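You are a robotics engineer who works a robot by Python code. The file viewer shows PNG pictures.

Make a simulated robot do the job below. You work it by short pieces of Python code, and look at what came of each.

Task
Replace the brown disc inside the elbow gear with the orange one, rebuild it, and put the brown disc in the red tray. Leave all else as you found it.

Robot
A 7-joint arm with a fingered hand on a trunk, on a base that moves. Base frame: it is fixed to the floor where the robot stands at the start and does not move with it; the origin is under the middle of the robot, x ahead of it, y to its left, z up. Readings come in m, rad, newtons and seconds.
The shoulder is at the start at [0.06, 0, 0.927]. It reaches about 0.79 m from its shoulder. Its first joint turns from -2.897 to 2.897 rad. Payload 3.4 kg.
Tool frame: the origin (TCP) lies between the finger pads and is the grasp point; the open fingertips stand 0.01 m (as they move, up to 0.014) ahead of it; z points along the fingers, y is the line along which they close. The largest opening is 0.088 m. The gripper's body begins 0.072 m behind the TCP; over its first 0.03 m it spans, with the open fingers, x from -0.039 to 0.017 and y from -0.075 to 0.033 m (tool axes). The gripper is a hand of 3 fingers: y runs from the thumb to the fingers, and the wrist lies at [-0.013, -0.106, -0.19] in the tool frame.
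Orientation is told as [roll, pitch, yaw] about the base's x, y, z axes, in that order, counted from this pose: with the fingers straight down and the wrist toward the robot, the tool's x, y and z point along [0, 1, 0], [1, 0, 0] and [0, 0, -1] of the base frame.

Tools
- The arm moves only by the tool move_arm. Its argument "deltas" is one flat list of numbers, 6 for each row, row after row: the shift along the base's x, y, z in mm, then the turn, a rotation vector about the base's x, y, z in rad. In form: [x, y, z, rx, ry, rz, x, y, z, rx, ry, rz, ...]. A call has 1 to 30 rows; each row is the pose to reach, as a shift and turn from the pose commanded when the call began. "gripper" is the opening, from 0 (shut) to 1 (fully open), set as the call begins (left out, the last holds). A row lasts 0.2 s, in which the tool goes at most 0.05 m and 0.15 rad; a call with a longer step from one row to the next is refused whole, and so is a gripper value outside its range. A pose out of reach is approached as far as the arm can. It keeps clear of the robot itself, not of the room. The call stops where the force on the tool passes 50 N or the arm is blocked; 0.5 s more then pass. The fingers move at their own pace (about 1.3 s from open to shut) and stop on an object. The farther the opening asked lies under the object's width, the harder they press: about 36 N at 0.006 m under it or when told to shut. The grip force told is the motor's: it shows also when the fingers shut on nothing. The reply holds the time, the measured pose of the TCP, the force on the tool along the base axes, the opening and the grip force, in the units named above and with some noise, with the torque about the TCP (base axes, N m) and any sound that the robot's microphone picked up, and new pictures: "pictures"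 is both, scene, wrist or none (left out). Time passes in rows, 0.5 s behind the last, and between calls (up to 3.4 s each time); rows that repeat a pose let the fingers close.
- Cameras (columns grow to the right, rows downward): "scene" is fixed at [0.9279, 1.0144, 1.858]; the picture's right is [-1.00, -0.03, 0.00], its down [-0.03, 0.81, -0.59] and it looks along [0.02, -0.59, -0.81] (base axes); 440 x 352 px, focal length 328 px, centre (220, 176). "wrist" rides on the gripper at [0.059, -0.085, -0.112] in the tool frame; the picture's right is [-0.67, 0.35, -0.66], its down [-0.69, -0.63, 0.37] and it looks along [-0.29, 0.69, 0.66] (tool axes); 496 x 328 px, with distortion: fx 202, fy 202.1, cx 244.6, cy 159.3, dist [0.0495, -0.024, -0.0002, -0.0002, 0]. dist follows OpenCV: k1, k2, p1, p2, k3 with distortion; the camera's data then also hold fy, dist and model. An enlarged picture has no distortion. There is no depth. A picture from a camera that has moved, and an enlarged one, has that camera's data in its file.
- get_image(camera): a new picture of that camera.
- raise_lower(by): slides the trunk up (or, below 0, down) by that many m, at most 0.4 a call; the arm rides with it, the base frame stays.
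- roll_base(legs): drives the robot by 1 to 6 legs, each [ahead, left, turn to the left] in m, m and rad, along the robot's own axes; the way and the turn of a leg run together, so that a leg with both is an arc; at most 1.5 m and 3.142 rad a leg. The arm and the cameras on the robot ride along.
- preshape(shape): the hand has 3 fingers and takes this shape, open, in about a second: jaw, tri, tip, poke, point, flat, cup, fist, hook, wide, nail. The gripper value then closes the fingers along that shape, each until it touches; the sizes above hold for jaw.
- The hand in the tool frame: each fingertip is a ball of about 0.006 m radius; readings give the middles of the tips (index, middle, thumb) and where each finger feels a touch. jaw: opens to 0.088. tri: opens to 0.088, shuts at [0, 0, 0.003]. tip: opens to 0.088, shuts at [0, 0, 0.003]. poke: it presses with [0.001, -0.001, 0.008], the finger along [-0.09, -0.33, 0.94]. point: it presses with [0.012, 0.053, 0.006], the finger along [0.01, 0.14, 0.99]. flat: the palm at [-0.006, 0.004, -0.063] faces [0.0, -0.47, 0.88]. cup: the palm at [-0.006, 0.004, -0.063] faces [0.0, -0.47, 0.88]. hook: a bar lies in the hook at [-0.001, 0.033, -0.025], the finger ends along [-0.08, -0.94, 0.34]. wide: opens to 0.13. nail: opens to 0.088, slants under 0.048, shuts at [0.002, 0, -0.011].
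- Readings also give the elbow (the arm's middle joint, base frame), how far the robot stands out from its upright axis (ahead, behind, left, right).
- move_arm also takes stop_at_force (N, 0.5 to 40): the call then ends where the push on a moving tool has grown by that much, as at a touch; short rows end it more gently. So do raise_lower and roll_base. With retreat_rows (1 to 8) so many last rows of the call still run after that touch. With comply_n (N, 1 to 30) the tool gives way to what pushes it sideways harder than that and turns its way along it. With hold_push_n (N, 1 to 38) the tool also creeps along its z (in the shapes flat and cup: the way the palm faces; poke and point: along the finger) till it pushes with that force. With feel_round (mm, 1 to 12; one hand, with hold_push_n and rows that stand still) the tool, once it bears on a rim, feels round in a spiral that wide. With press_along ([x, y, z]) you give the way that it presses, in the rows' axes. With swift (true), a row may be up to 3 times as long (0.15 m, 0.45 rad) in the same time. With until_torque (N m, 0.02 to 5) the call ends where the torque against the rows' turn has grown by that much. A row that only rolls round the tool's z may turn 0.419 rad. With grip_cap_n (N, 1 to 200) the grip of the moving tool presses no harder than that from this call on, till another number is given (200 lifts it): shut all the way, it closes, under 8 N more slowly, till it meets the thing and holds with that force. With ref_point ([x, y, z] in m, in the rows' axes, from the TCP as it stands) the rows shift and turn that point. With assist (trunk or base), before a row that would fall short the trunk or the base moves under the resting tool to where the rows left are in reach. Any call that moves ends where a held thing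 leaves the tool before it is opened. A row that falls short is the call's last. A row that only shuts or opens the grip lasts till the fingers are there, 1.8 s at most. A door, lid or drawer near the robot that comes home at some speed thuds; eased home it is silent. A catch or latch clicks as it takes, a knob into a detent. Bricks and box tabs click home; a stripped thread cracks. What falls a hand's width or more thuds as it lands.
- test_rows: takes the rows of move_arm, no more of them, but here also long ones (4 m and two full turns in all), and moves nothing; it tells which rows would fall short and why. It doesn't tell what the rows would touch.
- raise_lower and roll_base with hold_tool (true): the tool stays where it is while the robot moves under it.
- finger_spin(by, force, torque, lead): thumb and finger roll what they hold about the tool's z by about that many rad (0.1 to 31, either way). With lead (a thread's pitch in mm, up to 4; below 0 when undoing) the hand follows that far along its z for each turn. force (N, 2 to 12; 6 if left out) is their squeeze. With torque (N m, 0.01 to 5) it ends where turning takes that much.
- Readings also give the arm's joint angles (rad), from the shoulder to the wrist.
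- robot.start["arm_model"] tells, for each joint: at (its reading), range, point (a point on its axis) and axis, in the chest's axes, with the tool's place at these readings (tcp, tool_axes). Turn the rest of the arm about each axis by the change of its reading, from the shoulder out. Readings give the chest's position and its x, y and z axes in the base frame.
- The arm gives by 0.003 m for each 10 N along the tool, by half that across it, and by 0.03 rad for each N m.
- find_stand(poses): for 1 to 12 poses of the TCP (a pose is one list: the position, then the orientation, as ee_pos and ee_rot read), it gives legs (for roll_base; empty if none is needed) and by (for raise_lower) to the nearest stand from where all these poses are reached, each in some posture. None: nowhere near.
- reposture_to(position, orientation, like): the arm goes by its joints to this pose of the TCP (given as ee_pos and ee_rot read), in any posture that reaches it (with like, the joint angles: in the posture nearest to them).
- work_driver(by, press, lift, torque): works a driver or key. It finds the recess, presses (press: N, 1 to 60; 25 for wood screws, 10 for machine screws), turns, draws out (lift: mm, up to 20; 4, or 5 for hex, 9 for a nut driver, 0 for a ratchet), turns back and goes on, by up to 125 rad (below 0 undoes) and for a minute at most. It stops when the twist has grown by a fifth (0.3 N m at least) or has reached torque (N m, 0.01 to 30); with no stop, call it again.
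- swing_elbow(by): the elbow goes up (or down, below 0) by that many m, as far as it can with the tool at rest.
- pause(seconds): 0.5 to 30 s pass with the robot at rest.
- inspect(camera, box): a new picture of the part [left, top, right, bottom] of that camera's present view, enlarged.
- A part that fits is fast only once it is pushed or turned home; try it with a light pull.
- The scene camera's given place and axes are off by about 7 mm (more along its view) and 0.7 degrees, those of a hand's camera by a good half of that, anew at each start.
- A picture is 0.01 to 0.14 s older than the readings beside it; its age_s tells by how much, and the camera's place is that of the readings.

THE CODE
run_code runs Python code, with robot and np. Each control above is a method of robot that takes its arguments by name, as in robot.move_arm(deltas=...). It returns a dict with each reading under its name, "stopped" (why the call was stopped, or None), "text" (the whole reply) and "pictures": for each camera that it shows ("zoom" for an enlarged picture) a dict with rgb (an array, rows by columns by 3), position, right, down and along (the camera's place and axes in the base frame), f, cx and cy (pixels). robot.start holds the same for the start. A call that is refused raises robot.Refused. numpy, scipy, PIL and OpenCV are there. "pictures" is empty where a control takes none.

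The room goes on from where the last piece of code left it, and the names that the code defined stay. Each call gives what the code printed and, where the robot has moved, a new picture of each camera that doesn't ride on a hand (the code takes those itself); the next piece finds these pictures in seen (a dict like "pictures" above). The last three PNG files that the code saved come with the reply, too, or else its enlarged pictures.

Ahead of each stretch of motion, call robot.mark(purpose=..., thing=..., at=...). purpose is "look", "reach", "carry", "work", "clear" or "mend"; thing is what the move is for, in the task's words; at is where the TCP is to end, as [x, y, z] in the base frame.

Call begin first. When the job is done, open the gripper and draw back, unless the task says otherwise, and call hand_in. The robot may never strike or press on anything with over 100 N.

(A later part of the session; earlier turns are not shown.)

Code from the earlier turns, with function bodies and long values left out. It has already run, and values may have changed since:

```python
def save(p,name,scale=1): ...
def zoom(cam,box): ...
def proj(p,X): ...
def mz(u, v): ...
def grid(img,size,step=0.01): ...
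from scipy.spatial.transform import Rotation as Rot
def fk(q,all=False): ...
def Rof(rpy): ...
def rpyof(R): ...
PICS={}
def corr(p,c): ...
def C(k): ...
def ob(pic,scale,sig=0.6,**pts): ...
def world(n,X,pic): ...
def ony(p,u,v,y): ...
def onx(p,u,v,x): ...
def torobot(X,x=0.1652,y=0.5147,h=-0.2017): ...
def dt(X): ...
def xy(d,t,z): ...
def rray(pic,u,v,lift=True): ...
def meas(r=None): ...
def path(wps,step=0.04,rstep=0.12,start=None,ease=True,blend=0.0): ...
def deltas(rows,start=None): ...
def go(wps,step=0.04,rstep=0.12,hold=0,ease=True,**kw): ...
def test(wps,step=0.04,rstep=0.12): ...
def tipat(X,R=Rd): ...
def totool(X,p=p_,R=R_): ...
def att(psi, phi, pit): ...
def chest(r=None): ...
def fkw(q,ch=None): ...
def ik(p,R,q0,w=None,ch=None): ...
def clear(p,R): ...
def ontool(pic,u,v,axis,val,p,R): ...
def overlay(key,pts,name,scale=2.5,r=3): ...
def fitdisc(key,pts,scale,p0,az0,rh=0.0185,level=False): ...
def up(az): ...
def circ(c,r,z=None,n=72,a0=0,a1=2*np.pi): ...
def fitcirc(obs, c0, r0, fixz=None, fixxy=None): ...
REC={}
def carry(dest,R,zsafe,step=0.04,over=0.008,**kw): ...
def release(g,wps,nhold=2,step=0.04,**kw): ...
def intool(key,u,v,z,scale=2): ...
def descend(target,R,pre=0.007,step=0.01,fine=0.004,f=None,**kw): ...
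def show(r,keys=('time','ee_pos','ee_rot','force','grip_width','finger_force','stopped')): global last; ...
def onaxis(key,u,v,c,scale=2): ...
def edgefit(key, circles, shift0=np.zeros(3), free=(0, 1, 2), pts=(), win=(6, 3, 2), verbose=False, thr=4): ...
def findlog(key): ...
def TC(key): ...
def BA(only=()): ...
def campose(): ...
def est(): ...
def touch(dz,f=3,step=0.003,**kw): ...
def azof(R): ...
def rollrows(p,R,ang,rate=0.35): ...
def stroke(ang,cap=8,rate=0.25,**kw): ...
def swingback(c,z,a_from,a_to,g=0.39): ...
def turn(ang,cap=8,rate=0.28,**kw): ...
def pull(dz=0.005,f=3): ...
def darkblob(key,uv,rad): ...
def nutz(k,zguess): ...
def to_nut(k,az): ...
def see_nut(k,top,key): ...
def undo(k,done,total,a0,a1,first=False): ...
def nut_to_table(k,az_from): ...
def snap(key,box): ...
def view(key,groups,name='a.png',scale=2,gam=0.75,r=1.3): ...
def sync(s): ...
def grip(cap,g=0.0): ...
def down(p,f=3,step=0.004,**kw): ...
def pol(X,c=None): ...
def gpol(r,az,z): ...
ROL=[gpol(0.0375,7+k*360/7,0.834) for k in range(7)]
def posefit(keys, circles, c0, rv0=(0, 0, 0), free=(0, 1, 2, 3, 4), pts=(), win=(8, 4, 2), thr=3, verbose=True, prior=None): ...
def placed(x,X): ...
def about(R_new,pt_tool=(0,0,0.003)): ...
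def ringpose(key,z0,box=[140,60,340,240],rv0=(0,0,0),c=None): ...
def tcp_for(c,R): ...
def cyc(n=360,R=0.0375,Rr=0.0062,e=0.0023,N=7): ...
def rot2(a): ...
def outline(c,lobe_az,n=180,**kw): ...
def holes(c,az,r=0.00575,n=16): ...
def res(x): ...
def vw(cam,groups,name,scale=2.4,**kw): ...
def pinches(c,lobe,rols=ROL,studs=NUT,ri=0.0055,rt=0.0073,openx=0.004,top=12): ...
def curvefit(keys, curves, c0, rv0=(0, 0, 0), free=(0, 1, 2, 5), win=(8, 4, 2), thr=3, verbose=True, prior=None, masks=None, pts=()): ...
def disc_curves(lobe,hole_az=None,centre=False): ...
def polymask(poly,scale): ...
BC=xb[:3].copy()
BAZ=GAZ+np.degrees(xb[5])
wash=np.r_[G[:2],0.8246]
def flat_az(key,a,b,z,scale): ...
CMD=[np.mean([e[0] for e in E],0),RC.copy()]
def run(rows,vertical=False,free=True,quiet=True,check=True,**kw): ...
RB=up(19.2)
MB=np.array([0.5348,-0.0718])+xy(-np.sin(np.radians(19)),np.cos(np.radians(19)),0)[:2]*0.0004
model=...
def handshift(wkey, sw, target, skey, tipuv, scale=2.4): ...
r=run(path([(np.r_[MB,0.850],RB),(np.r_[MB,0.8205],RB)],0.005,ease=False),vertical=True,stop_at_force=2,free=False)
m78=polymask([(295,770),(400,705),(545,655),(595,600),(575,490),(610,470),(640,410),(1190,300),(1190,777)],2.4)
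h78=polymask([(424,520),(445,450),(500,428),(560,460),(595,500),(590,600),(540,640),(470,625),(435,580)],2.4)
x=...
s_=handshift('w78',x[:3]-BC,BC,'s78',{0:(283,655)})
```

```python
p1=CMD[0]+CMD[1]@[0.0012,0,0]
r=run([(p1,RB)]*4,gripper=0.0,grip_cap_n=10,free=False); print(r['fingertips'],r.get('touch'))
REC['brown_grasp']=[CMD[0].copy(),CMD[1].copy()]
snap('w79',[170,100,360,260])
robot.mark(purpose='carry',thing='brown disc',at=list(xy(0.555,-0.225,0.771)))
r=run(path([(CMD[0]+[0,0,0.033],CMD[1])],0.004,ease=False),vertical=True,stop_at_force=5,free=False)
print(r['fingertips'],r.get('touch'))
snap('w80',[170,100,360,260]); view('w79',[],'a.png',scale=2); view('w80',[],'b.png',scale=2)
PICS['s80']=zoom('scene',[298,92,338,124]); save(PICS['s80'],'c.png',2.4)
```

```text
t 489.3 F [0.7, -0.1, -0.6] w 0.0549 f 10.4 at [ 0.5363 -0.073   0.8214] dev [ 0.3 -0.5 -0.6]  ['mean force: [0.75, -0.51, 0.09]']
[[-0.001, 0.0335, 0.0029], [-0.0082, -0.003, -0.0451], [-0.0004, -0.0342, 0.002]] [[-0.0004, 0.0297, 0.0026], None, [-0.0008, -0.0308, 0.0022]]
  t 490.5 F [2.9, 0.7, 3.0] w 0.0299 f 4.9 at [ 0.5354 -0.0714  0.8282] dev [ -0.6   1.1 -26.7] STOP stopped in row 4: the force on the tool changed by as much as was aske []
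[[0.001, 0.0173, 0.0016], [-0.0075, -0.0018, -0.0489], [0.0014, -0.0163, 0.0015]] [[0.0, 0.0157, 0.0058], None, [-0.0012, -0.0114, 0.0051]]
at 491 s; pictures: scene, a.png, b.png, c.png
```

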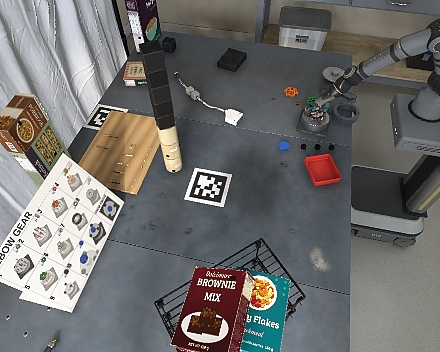

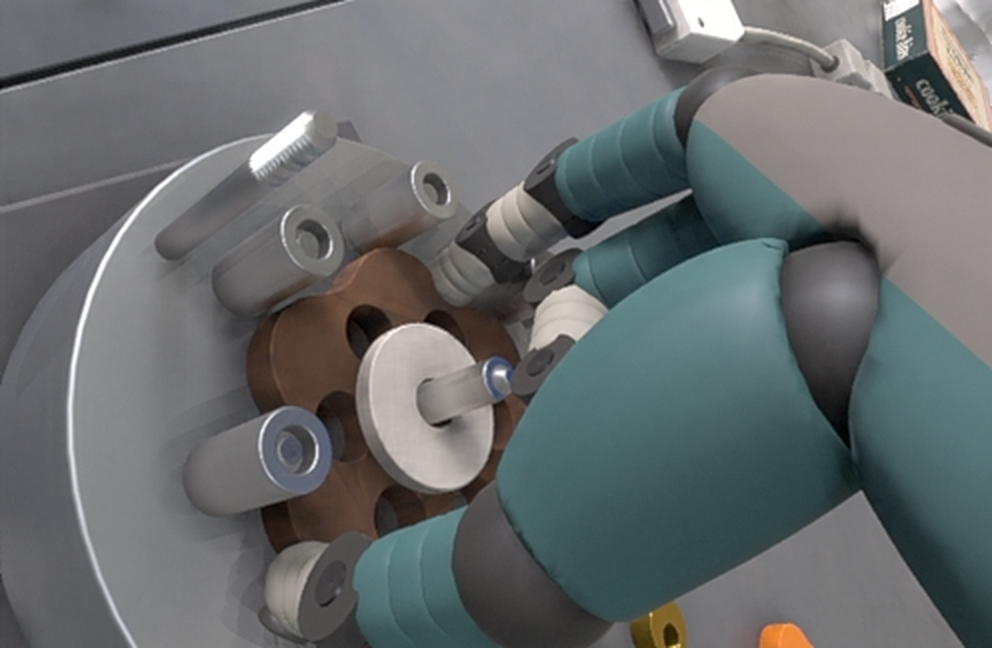

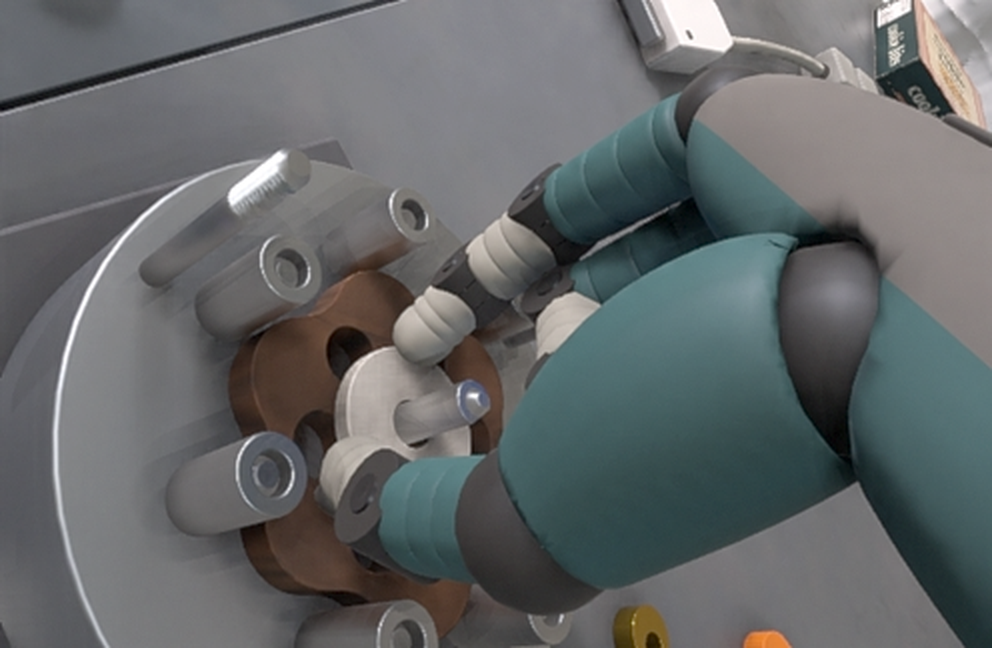

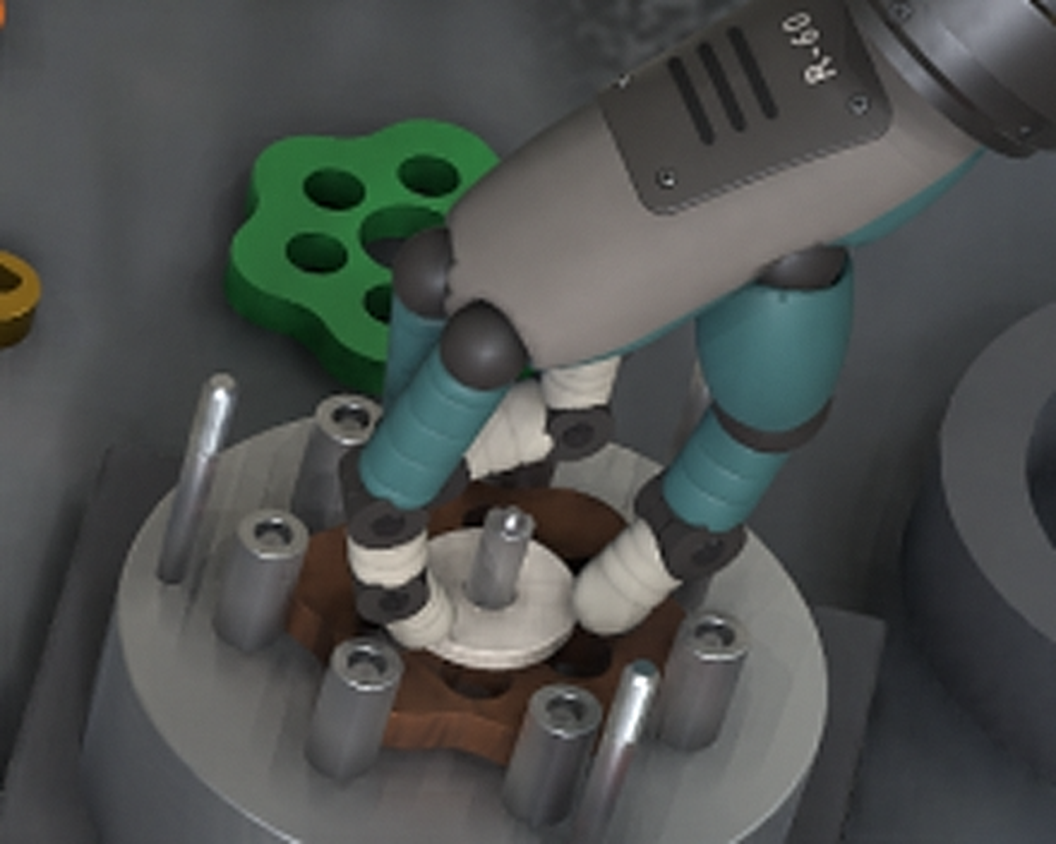

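```python
CMD[0][2]=0.830
robot.mark(purpose='mend',thing='brown disc',at=[*CMD[0][:2],0.821])
r=run([(CMD[0].copy(),RB)],gripper=0.77,free=False)
snap('w81',[170,100,360,260])
m81=polymask([(295,740),(400,655),(545,605),(595,550),(600,440),(640,360),(1190,300),(1190,777),(295,777)],2.4)
x=curvefit('w81',[circ(wash-BC,0.015,n=50)]+[circ(np.r_[r_[:2],0.834]-BC,0.0058,n=24) for r_ in [ROL[i] for i in (1,2,3)]],BC,free=(0,1,2),win=(12,6,3,2),masks={'w81':m81})
view('w81',[placed(x,np.vstack(disc_curves(BAZ+30,BAZ))),circ(wash+x[:3]-BC,0.015,n=40),np.vstack([circ(np.r_[r_[:2],0.834]+x[:3]-BC,0.0058,n=12) for r_ in ROL])],'a.png',scale=2.4,r=1)
print(CMD[0],CMD[0]-(x[:3]-BC),r['fingertips'],r.get('touch'))
```

```text
t 492.2 F [0.2, -0.5, -0.4] w 0.068 f 0.1 at [ 0.5353 -0.0718  0.8283] dev [-0.7  0.7 -1.7]  ['mean force: [0.73, 0.24, 1.53]']
['w81'] n 108 med 0.5 c [ 0.536  -0.0807  0.8221] dc mm [-1.66 -0.21  1.58] rv deg [0. 0. 0.]
[ 0.536  -0.0725  0.83  ] [ 0.5376 -0.0723  0.8284] [[-0.0001, 0.0395, 0.0034], [-0.0078, -0.0032, -0.0395], [-0.0002, -0.0412, 0.0029]] None
at 492 s; pictures: scene, a.png
```

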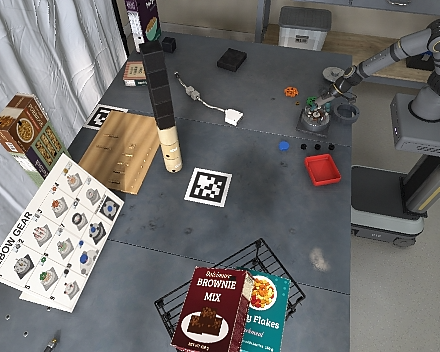

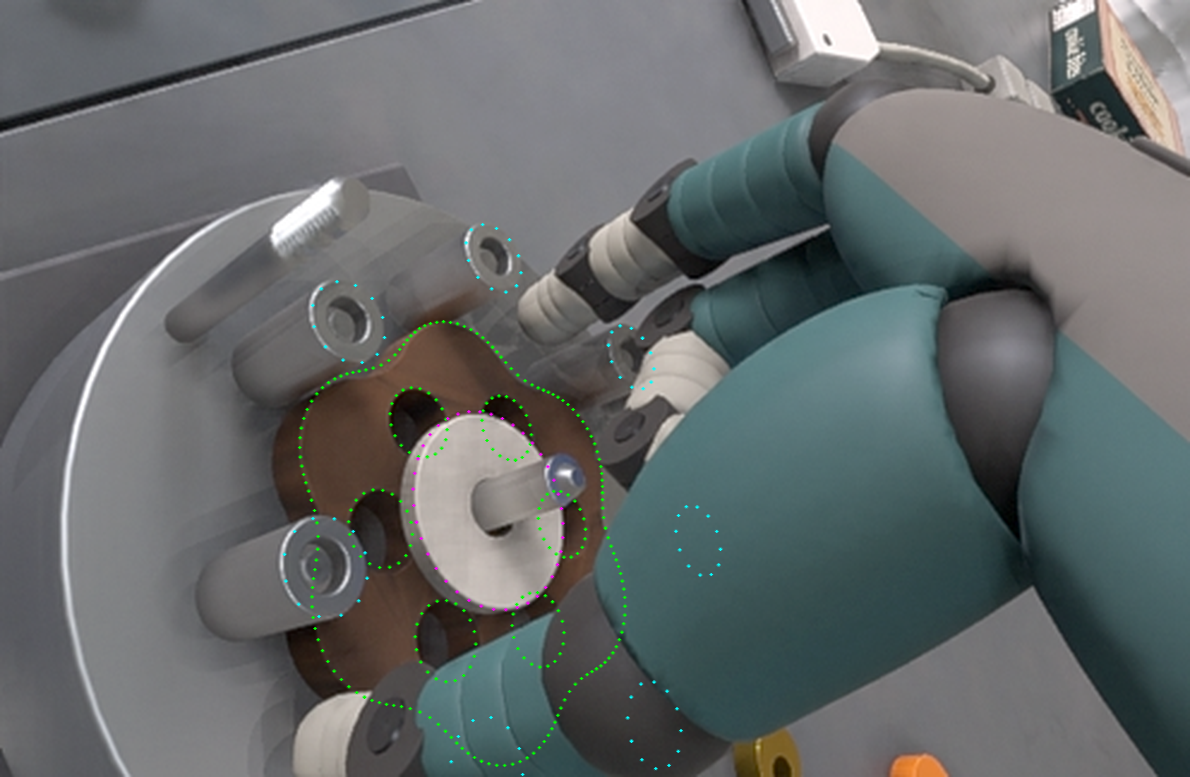

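```python
sync(np.array([-0.0008,-0.0008,0.0005]))
tgt=np.array([0.5355,-0.0718])
r=run(path([(np.r_[tgt,0.824],RB),(np.r_[tgt,0.8165],RB)],0.0025,ease=False),vertical=True,stop_at_force=6,free=False)
print(r['fingertips'],r.get('touch'))
snap('w82',[170,100,360,260])
x=curvefit('w82',[circ(wash-BC,0.015,n=50)]+[circ(np.r_[r_[:2],0.834]-BC,0.0058,n=24) for r_ in [ROL[i] for i in (1,2,3)]],BC,free=(0,1,2),win=(12,6,3,2),masks={'w82':m81})
view('w82',[placed(x,np.vstack(disc_curves(BAZ+30,BAZ))),circ(wash+x[:3]-BC,0.015,n=40),np.vstack([circ(np.r_[r_[:2],0.834]+x[:3]-BC,0.0058,n=12) for r_ in ROL])],'a.png',scale=2.4,r=1)
PICS['s82']=zoom('scene',[301,100,333,126]); view('s82',[CMD[0]+np.array(r['fingertips'])[[0,2]]@CMD[1].T],'b.png',2.4)
print(CMD[0],CMD[0]-(x[:3]-BC))
```

```text
t 493.8 F [1.5, 0.1, 2.3] w 0.0676 f 0.2 at [ 0.5337 -0.0721  0.821 ] dev [-1.8 -0.3  4.5] STOP stopped in row 6: the force on the tool changed by as much as was aske []
[[-0.0001, 0.0395, 0.0034], [-0.0078, -0.0032, -0.0395], [-0.0002, -0.0412, 0.0029]] [None, [-0.0087, 0.0056, -0.0195], None]
['w82'] n 103 med 0.43 c [ 0.5381 -0.0793  0.8204] dc mm [ 0.52  1.16 -0.11] rv deg [0. 0. 0.]
[ 0.5355 -0.0718  0.821 ] [ 0.535  -0.073   0.8211]
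at 494 s; pictures: scene, a.png, b.png
```

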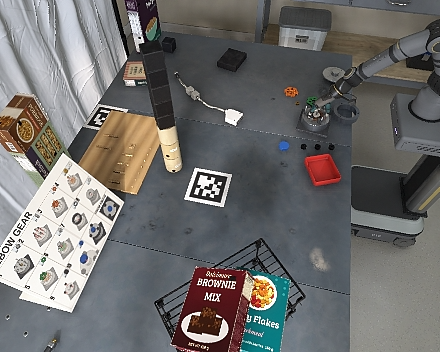

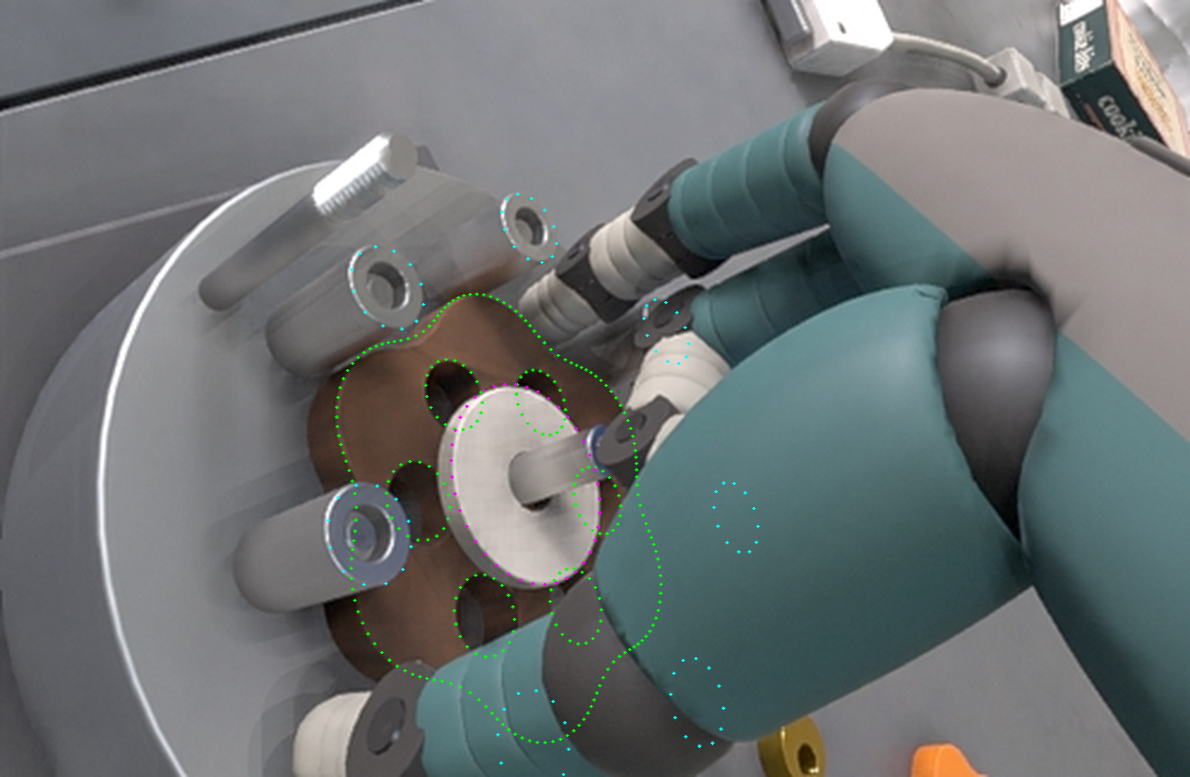

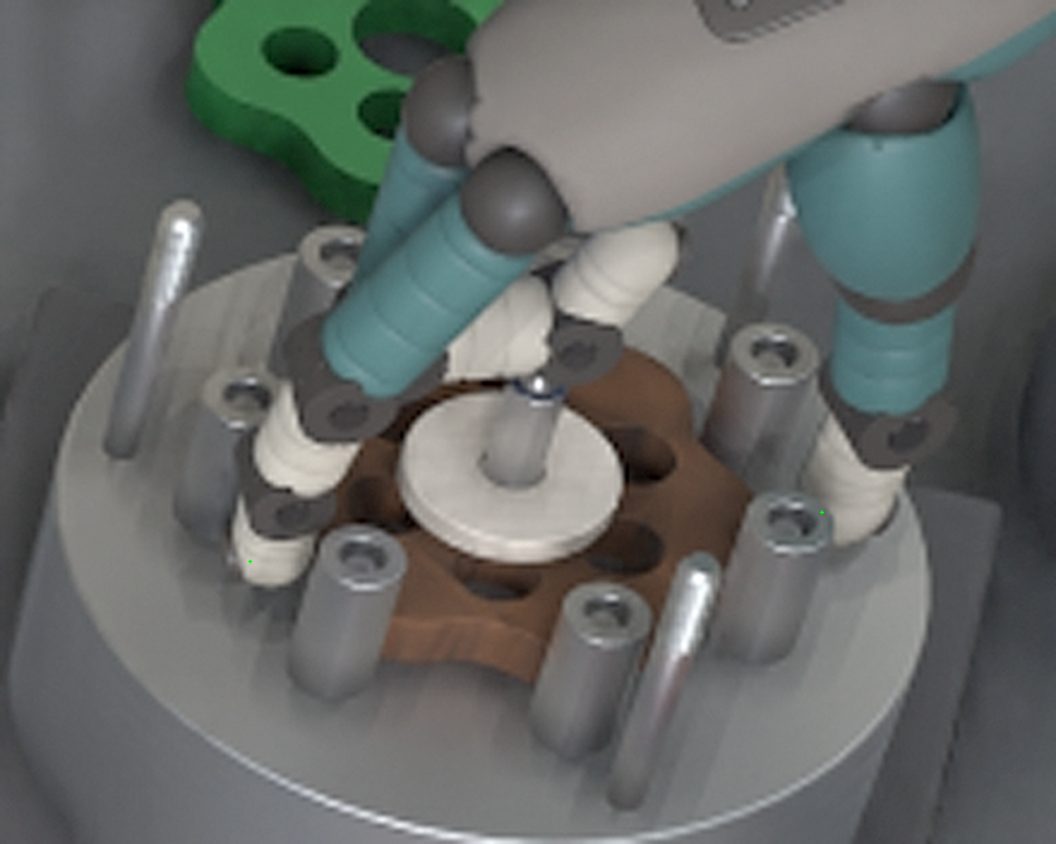

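```python
sync(np.array([0.0015,0.0002,-0.0015]))
print(CMD[0])
p1=np.r_[tgt,CMD[0][2]]
r=run([(p1,RB)]*5,gripper=0.0,grip_cap_n=3,free=False); print(r['fingertips'],r.get('touch'))
```

```text
[ 0.534  -0.072   0.8225]
  t 495.1 F [0.5, 0.4, -0.6] w 0.0564 f 3.4 at [ 0.5345 -0.0736  0.8215] dev [-1.  -1.8 -0.9]  ['mean force: [0.66, 0.37, 0.68]']
[[0.0, 0.0352, 0.0029], [-0.0081, -0.0031, -0.0426], [0.0001, -0.0352, 0.0018]] [[0.0, 0.031, 0.0031], None, [-0.0012, -0.0302, 0.0015]]
at 495 s; pictures: scene
```

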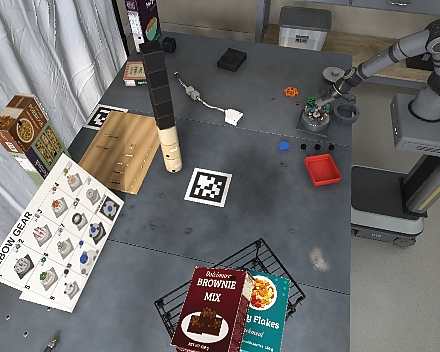

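```python
r=run(path([(CMD[0]+[0,0,-0.0065],RB)],0.0013,ease=False),vertical=True,stop_at_force=10,free=False); print(r['fingertips'],r.get('touch'))
snap('w83',[170,100,360,260])
x=curvefit('w83',[circ(wash-BC,0.015,n=50)]+[circ(np.r_[r_[:2],0.834]-BC,0.0058,n=24) for r_ in [ROL[i] for i in (1,2,3)]],BC,free=(0,1,2),win=(12,6,3,2),masks={'w83':m81})
view('w83',[placed(x,np.vstack(disc_curves(BAZ+30,BAZ))),circ(wash+x[:3]-BC,0.015,n=40),np.vstack([circ(np.r_[r_[:2],0.834]+x[:3]-BC,0.0058,n=12) for r_ in ROL])],'a.png',scale=2.4,r=1)
PICS['s83']=zoom('scene',[301,100,333,126]); view('s83',[CMD[0]+np.array(r['fingertips'])[[0,2]]@CMD[1].T],'b.png',2.4)
print(CMD[0],CMD[0]-(x[:3]-BC))
```

```text
t 496.9 F [1.7, -0.5, 2.4] w 0.0553 f 3.0 at [ 0.5347 -0.0723  0.8194] dev [-0.8 -0.5  3.5] STOP stopped in row 5: the force on the tool changed by as much as was aske []
[[0.0, 0.0352, 0.0029], [-0.0083, -0.0027, -0.0445], [0.0001, -0.0352, 0.0018]] [[-0.0001, 0.0311, 0.0034], None, [0.0002, -0.0301, 0.0029]]
['w83'] n 98 med 0.54 c [ 0.537  -0.0791  0.8202] dc mm [-0.61  1.34 -0.32] rv deg [0. 0. 0.]
[ 0.5355 -0.0718  0.8194] [ 0.5361 -0.0731  0.8198]
at 497 s; pictures: scene, a.png, b.png
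```

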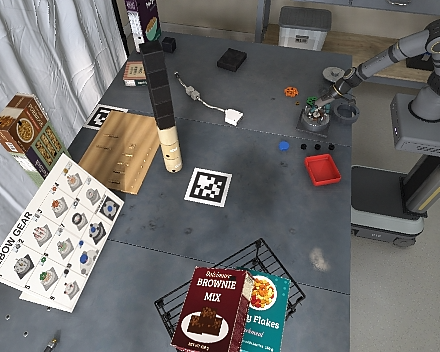

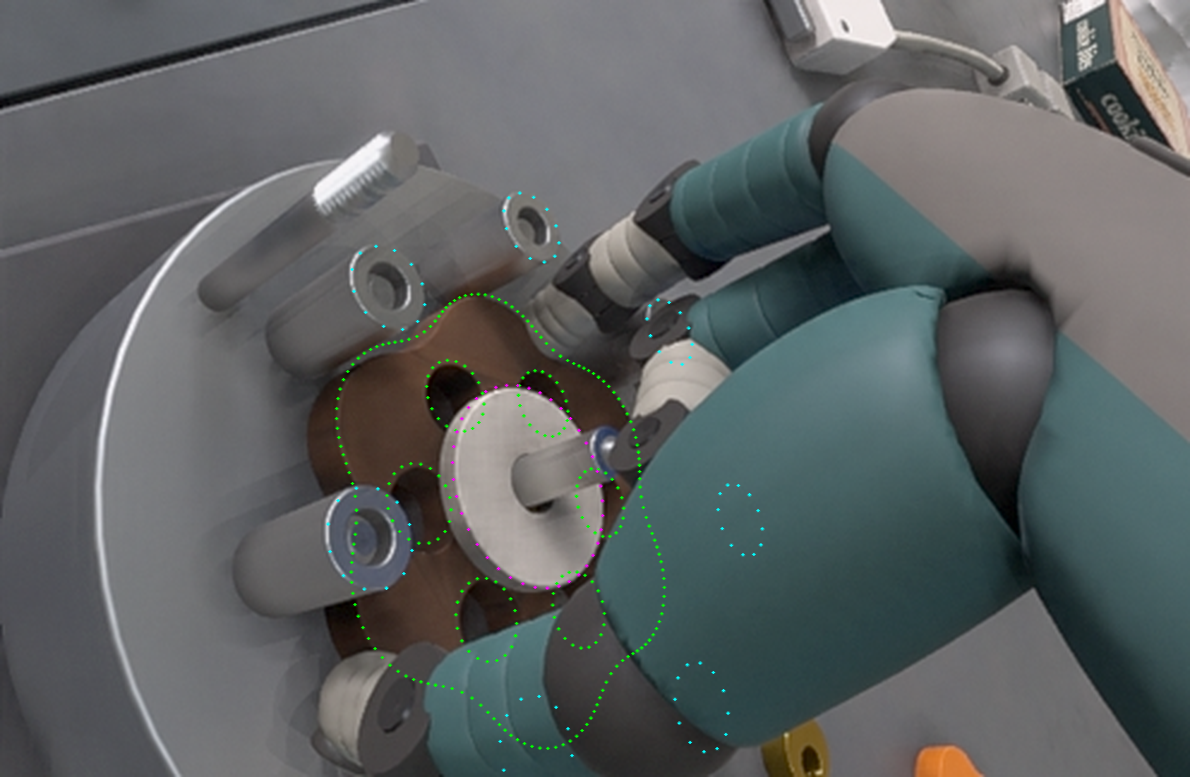

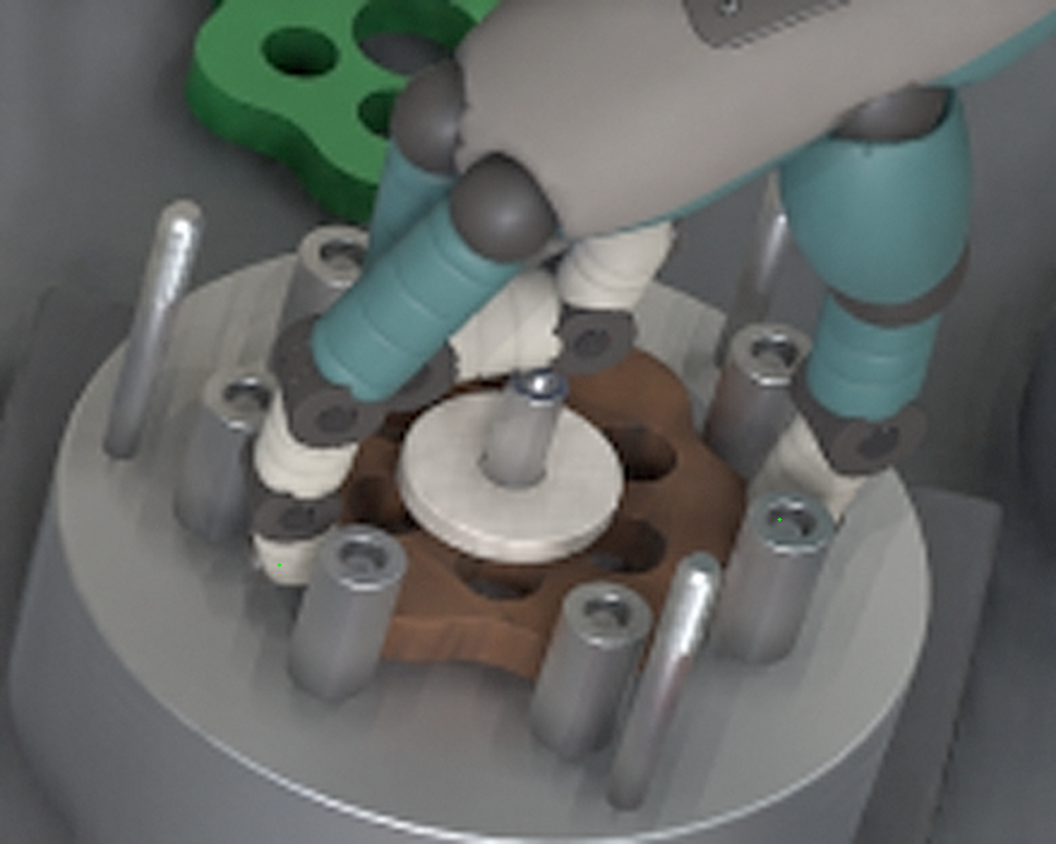

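```python
r=run(path([(CMD[0]+[0,0,-0.006],RB)],0.0012,ease=False),vertical=True,stop_at_force=13,free=False); print(r['fingertips'],r.get('touch'))
snap('w84',[170,100,360,260])
x=curvefit('w84',[circ(wash-BC,0.015,n=50)]+[circ(np.r_[r_[:2],0.834]-BC,0.0058,n=24) for r_ in [ROL[i] for i in (1,2,3)]],BC,free=(0,1,2),win=(12,6,3,2),masks={'w84':m81})
PICS['s84']=zoom('scene',[301,100,333,126]); view('s84',[CMD[0]+np.array(r['fingertips'])[[0,2]]@CMD[1].T],'b.png',2.4)
print(CMD[0],CMD[0]-(x[:3]-BC))
```

```text
t 498.9 F [0.7, 0.6, 1.4] w 0.0553 f 2.6 at [ 0.5345 -0.0721  0.8194] dev [-1.  -0.3  6. ] STOP stopped in row 6: the force on the tool changed by as much as was aske []
[[-0.0015, 0.0362, 0.0032], [-0.0083, -0.0027, -0.0445], [0.0001, -0.0352, 0.0018]] [[0.0001, 0.0309, 0.0029], None, [-0.0003, -0.0318, 0.0042]]
['w84'] n 93 med 0.57 c [ 0.5371 -0.0793  0.8204] dc mm [-0.52  1.16 -0.14] rv deg [0. 0. 0.]
[ 0.5355 -0.0718  0.8194] [ 0.536  -0.073   0.8196]
at 499 s; pictures: scene, b.png
```

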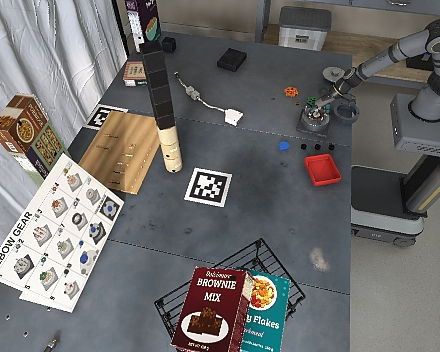

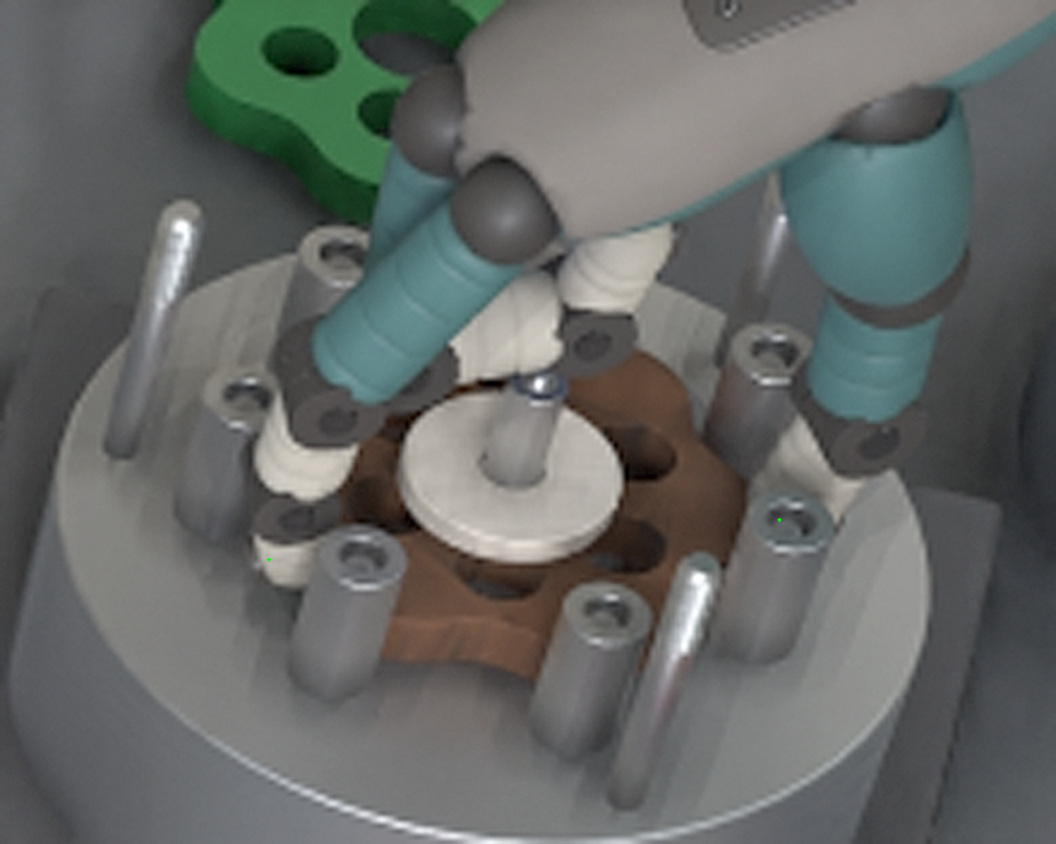

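```python
CMD[0]=np.array([0.5351,-0.0724,0.8208])
r=grip(9)
REC['brown_grasp']=[CMD[0].copy(),CMD[1].copy()]
robot.mark(purpose='carry',thing='brown disc',at=list(xy(0.555,-0.225,0.771)))
r=run(path([(CMD[0]+[0,0,0.011],CMD[1])],0.0014,ease=False),vertical=True,stop_at_force=5,free=False)
print(r['fingertips'],r.get('touch'))
snap('w85',[170,100,360,260]); view('w85',[],'a.png',scale=2)
PICS['s85']=zoom('scene',[301,100,333,126]); save(PICS['s85'],'b.png',2.4)
```

```text
t 499.7 F [1.9, -1.2, 2.6] w 0.0578 f 9.2 at [ 0.5347 -0.0718  0.8198] dev [-0.4  0.6 -1. ]  ['mean force: [1.54, -0.42, 2.27]']
    ['fingertips: [[0.0001, 0.0335, 0.0024], [-0.0068, -0.0026, -0.0468], [-0.0011, -0.0337, 0.0036]]', 'touch: [[0.0005, 0.0312, 0.0028], -, [-0.0016, -0.0315, 0.0032]]']
  t 501.7 F [-1.2, -0.3, -2.1] w 0.0522 f 8.9 at [ 0.5346 -0.0722  0.8282] dev [-0.5  0.2 -3.6]  []
[[0.0001, 0.0301, 0.0037], [-0.0068, -0.0014, -0.0487], [0.001, -0.0331, 0.0032]] [[-0.0009, 0.0322, 0.0102], None, [-0.0002, -0.0297, 0.0029]]
at 502 s; pictures: scene, a.png, b.png
```

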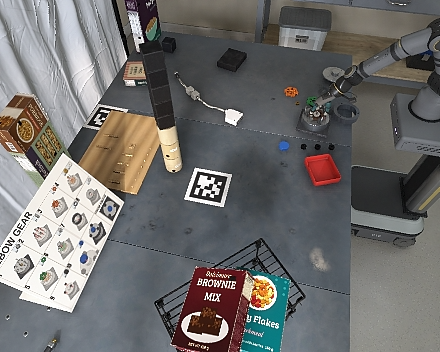

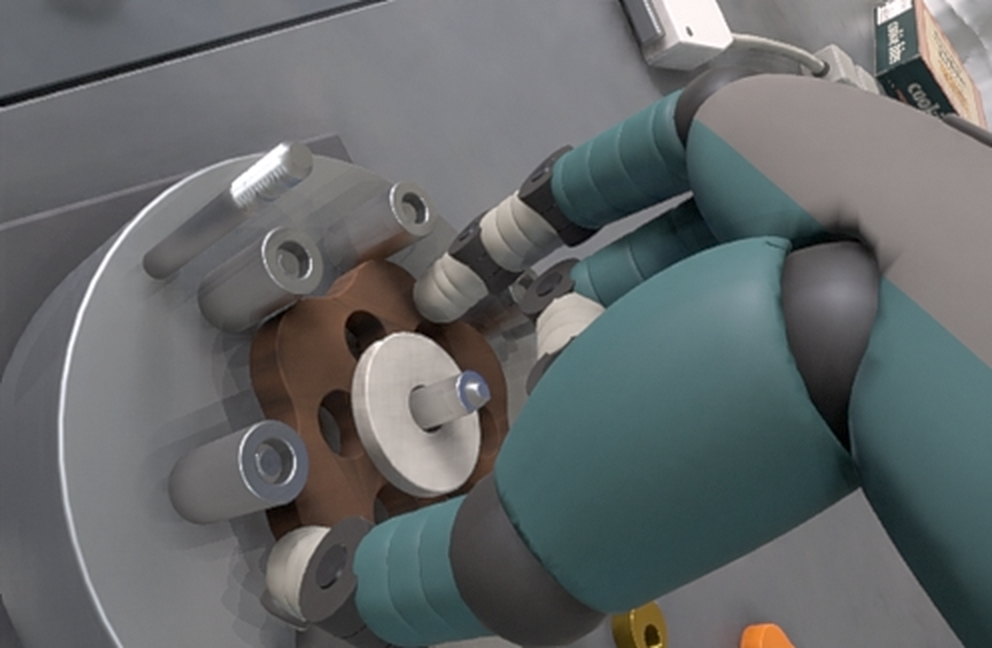

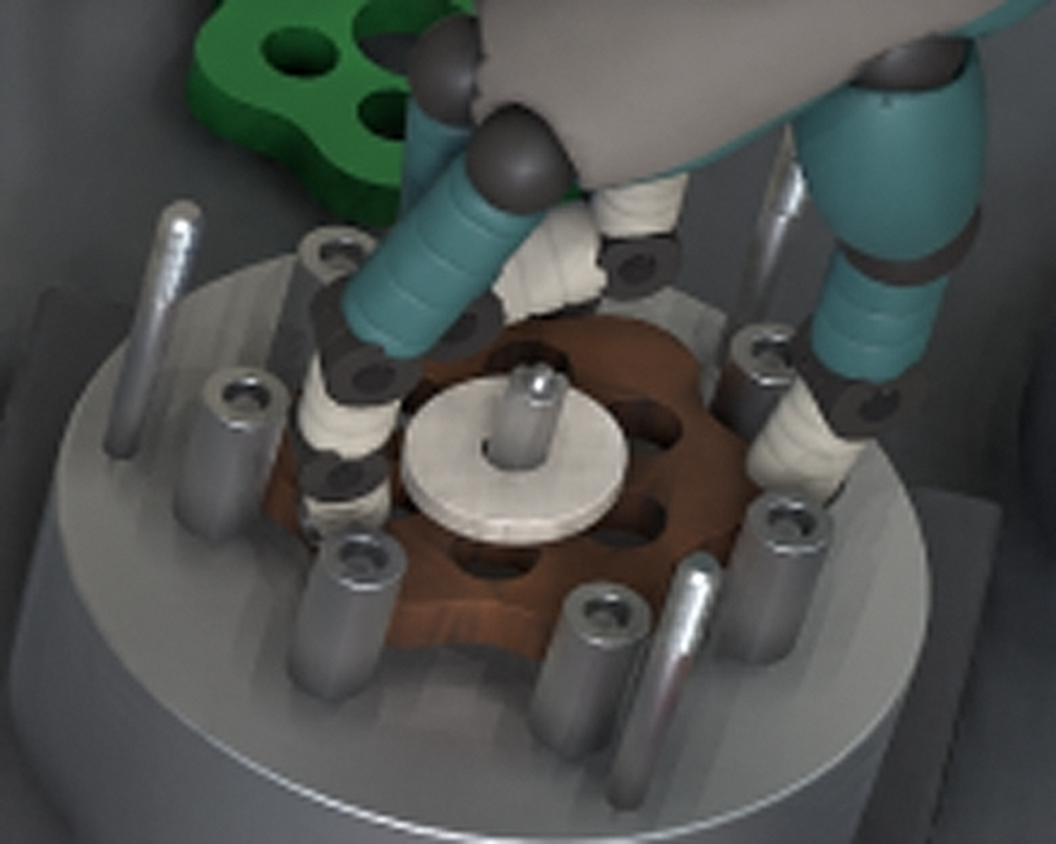

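```python
m85=polymask([(262,560),(300,520),(365,515),(460,490),(495,460),(530,380),(500,320),(440,330),(405,300),(450,240),(992,100),(992,648),(262,648)],2)
h85=polymask([(350,400),(365,350),(400,328),(440,345),(490,375),(485,440),(450,495),(400,490),(365,455)],2)
ms85=polymask([(290,330),(500,290),(610,300),(700,230),(900,230),(900,520),(830,500),(745,480),(790,330),(700,330),(600,312),(490,330),(405,390),(385,540),(405,560),(380,700),(290,700)],2.4)
hs85=polymask([(398,470),(420,400),(510,362),(600,390),(630,450),(610,510),(510,548),(430,520)],2.4)
rol=lambda key:(lambda uv: min(np.linalg.norm(proj(C(key),np.array([np.r_[r_[:2],z_] for r_ in ROL for z_ in (0.834,0.828,0.822)]))-uv,axis=1))>19)
xs=curvefit('w85',[circ(np.r_[r_[:2],0.834]-BC,0.0058,n=24) for r_ in [ROL[i] for i in (1,2,3)]],BC,free=(0,1,2),win=(12,6,3,2),masks={'w85':m85})
print(CMD[0]-(xs[:3]-BC))
PICS['w85']['position']=PICS['w85']['position']-(xs[:3]-BC)*0.7
best=[]
for tilt in (0.03,0.06,0.09):
    rv0=CMD[1]@np.array([tilt,0,0])
    x=curvefit(['w85','s85'],disc_curves(BAZ+30,BAZ),BC+[0,0,0.004],rv0,free=(0,1,2,3,4,5),win=(10,6,3,2),masks={'w85':lambda uv:m85(uv) and h85(uv),'s85':lambda uv:ms85(uv) and hs85(uv) and rol('s85')(uv)})
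    print(np.degrees(CMD[1].T@x[3:]))
view('w85',[placed(x,np.vstack(disc_curves(BAZ+30,BAZ)))],'a.png',scale=2,r=1)
view('s85',[placed(x,np.vstack(disc_curves(BAZ+30,BAZ)))],'b.png',scale=2.4,r=1)
for a in range(19,379,45):
    print(a,placed(x,xy(0.03*np.cos(np.radians(a)),0.03*np.sin(np.radians(a)),0))[2].round(4),end='; ')
```

```text
['w85'] n 51 med 0.48 c [ 0.5381 -0.0804  0.8218] dc mm [0.48 0.01 1.28] rv deg [0. 0. 0.]
[ 0.5346 -0.0724  0.8305]
['w85', 's85'] n 156 med 0.4 c [ 0.5385 -0.0808  0.8248] dc mm [ 0.85 -0.39  0.25] rv deg [ 0.59  5.01 -0.94]
[4.8791 1.2687 0.9426]
['w85', 's85'] n 155 med 0.46 c [ 0.5385 -0.0808  0.8248] dc mm [ 0.85 -0.35  0.27] rv deg [ 0.62  5.01 -0.98]
[4.8739 1.2941 0.9758]
['w85', 's85'] n 160 med 0.5 c [ 0.5385 -0.0808  0.8247] dc mm [ 0.92 -0.34  0.19] rv deg [ 0.46  5.1  -1.26]
[4.9906 1.1506 1.2552]
19 0.8221; 64 0.8232; 109 0.8253; 154 0.8269; 199 0.8273; 244 0.8261; 289 0.8241; 334 0.8224;
at 502 s; pictures: a.png, b.png
```

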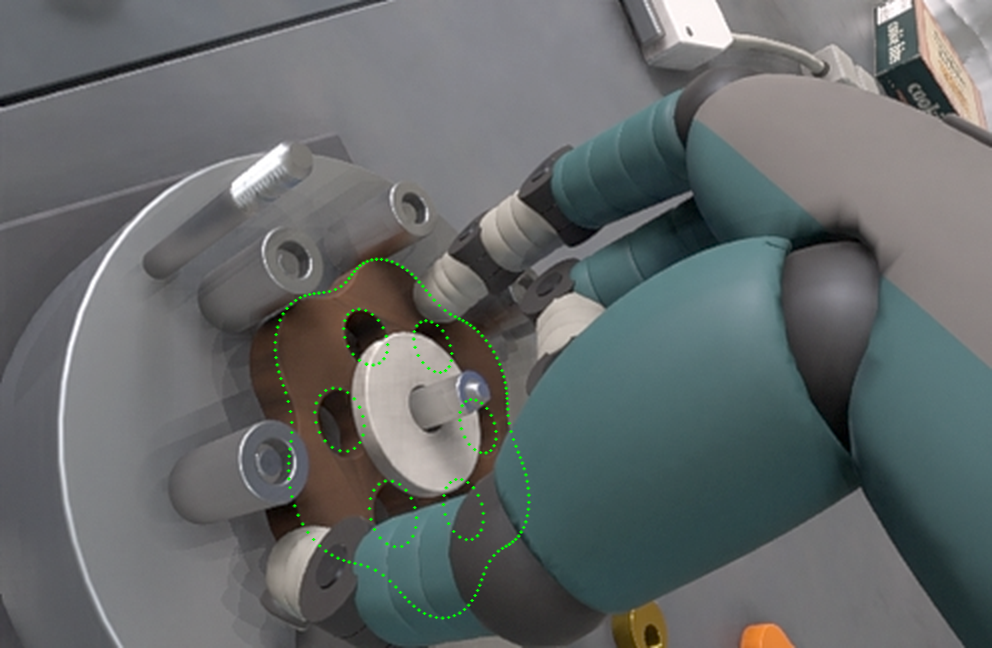

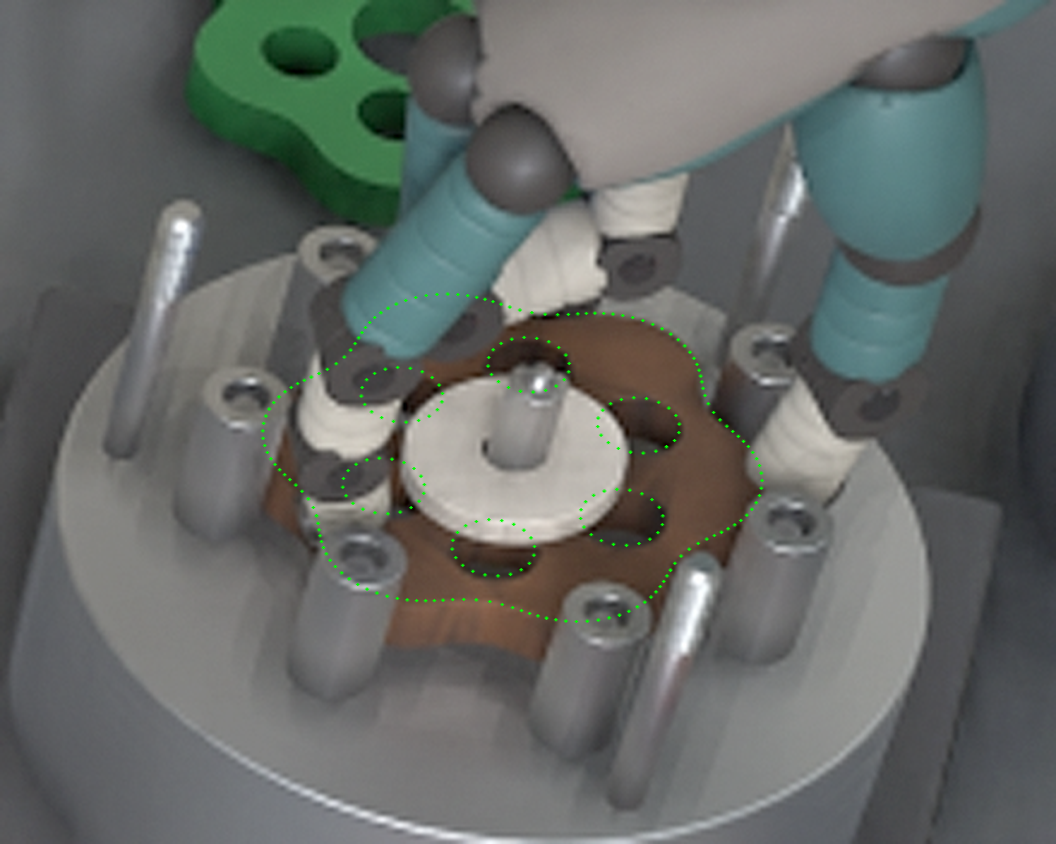

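```python
CMD[0]=np.array([0.5348,-0.0724,0.8305])
robot.mark(purpose='mend',thing='brown disc',at=list(CMD[0]))
r=run([(CMD[0].copy(),RB)],gripper=0.76,free=False)
print(r['text'])
snap('w86',[170,100,360,260]); view('w86',model,'a.png',scale=2,r=1)
PICS['s86']=zoom('scene',[301,100,333,126]); view('s86',model[:2],'b.png',2.4,r=1)
```

```text
t 503.1 F [0.4, 0.3, 0.2] w 0.069 f 0.1 at [ 0.5348 -0.0725  0.8292] dev [ 0.  -0.1 -1.3]  ['mean force: [-0.29, 0.16, -0.71]']
time: 503.1
ee_pos: [0.5341, -0.0729, 0.83]
ee_rot: [0.001, 0.001, 0.134]
force: [0.4, 0.3, 0.2]
mean force: [-0.29, 0.16, -0.71]
torque: [0.03, 0.01, -0.01]
grip_width: 0.069
finger_force: 0.1
shape: tip
fingertips: [[-0.0001, 0.0387, 0.0044], [-0.0072, -0.0029, -0.0419], [-0.0001, -0.0394, 0.0032]]
joint angles: [-0.565, 0.497, -0.527, 2.079, -1.442, -0.333, 1.403]
elbow: [0.2284, -0.0231, 1.2455]
joints allow a turn about the tool's z of: [3.316, -5.76]
trunk travel left (down, up): [-0.502, 0.088]
robot x, y, heading: [0.0247, -0.0588, -0.19]
stands out: [0.553, 0.261, 0.27, 0.266]
chest position: [0.0219, -0.0512, 1.0297]
chest axes: [[0.9822, -0.1877, 0.0002], [0.1877, 0.9822, -0.0007], [-0.0001, 0.0007, 1.0]]
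stops so far: 1, the hardest at 76 N
at 503 s; pictures: scene, a.png, b.png
```

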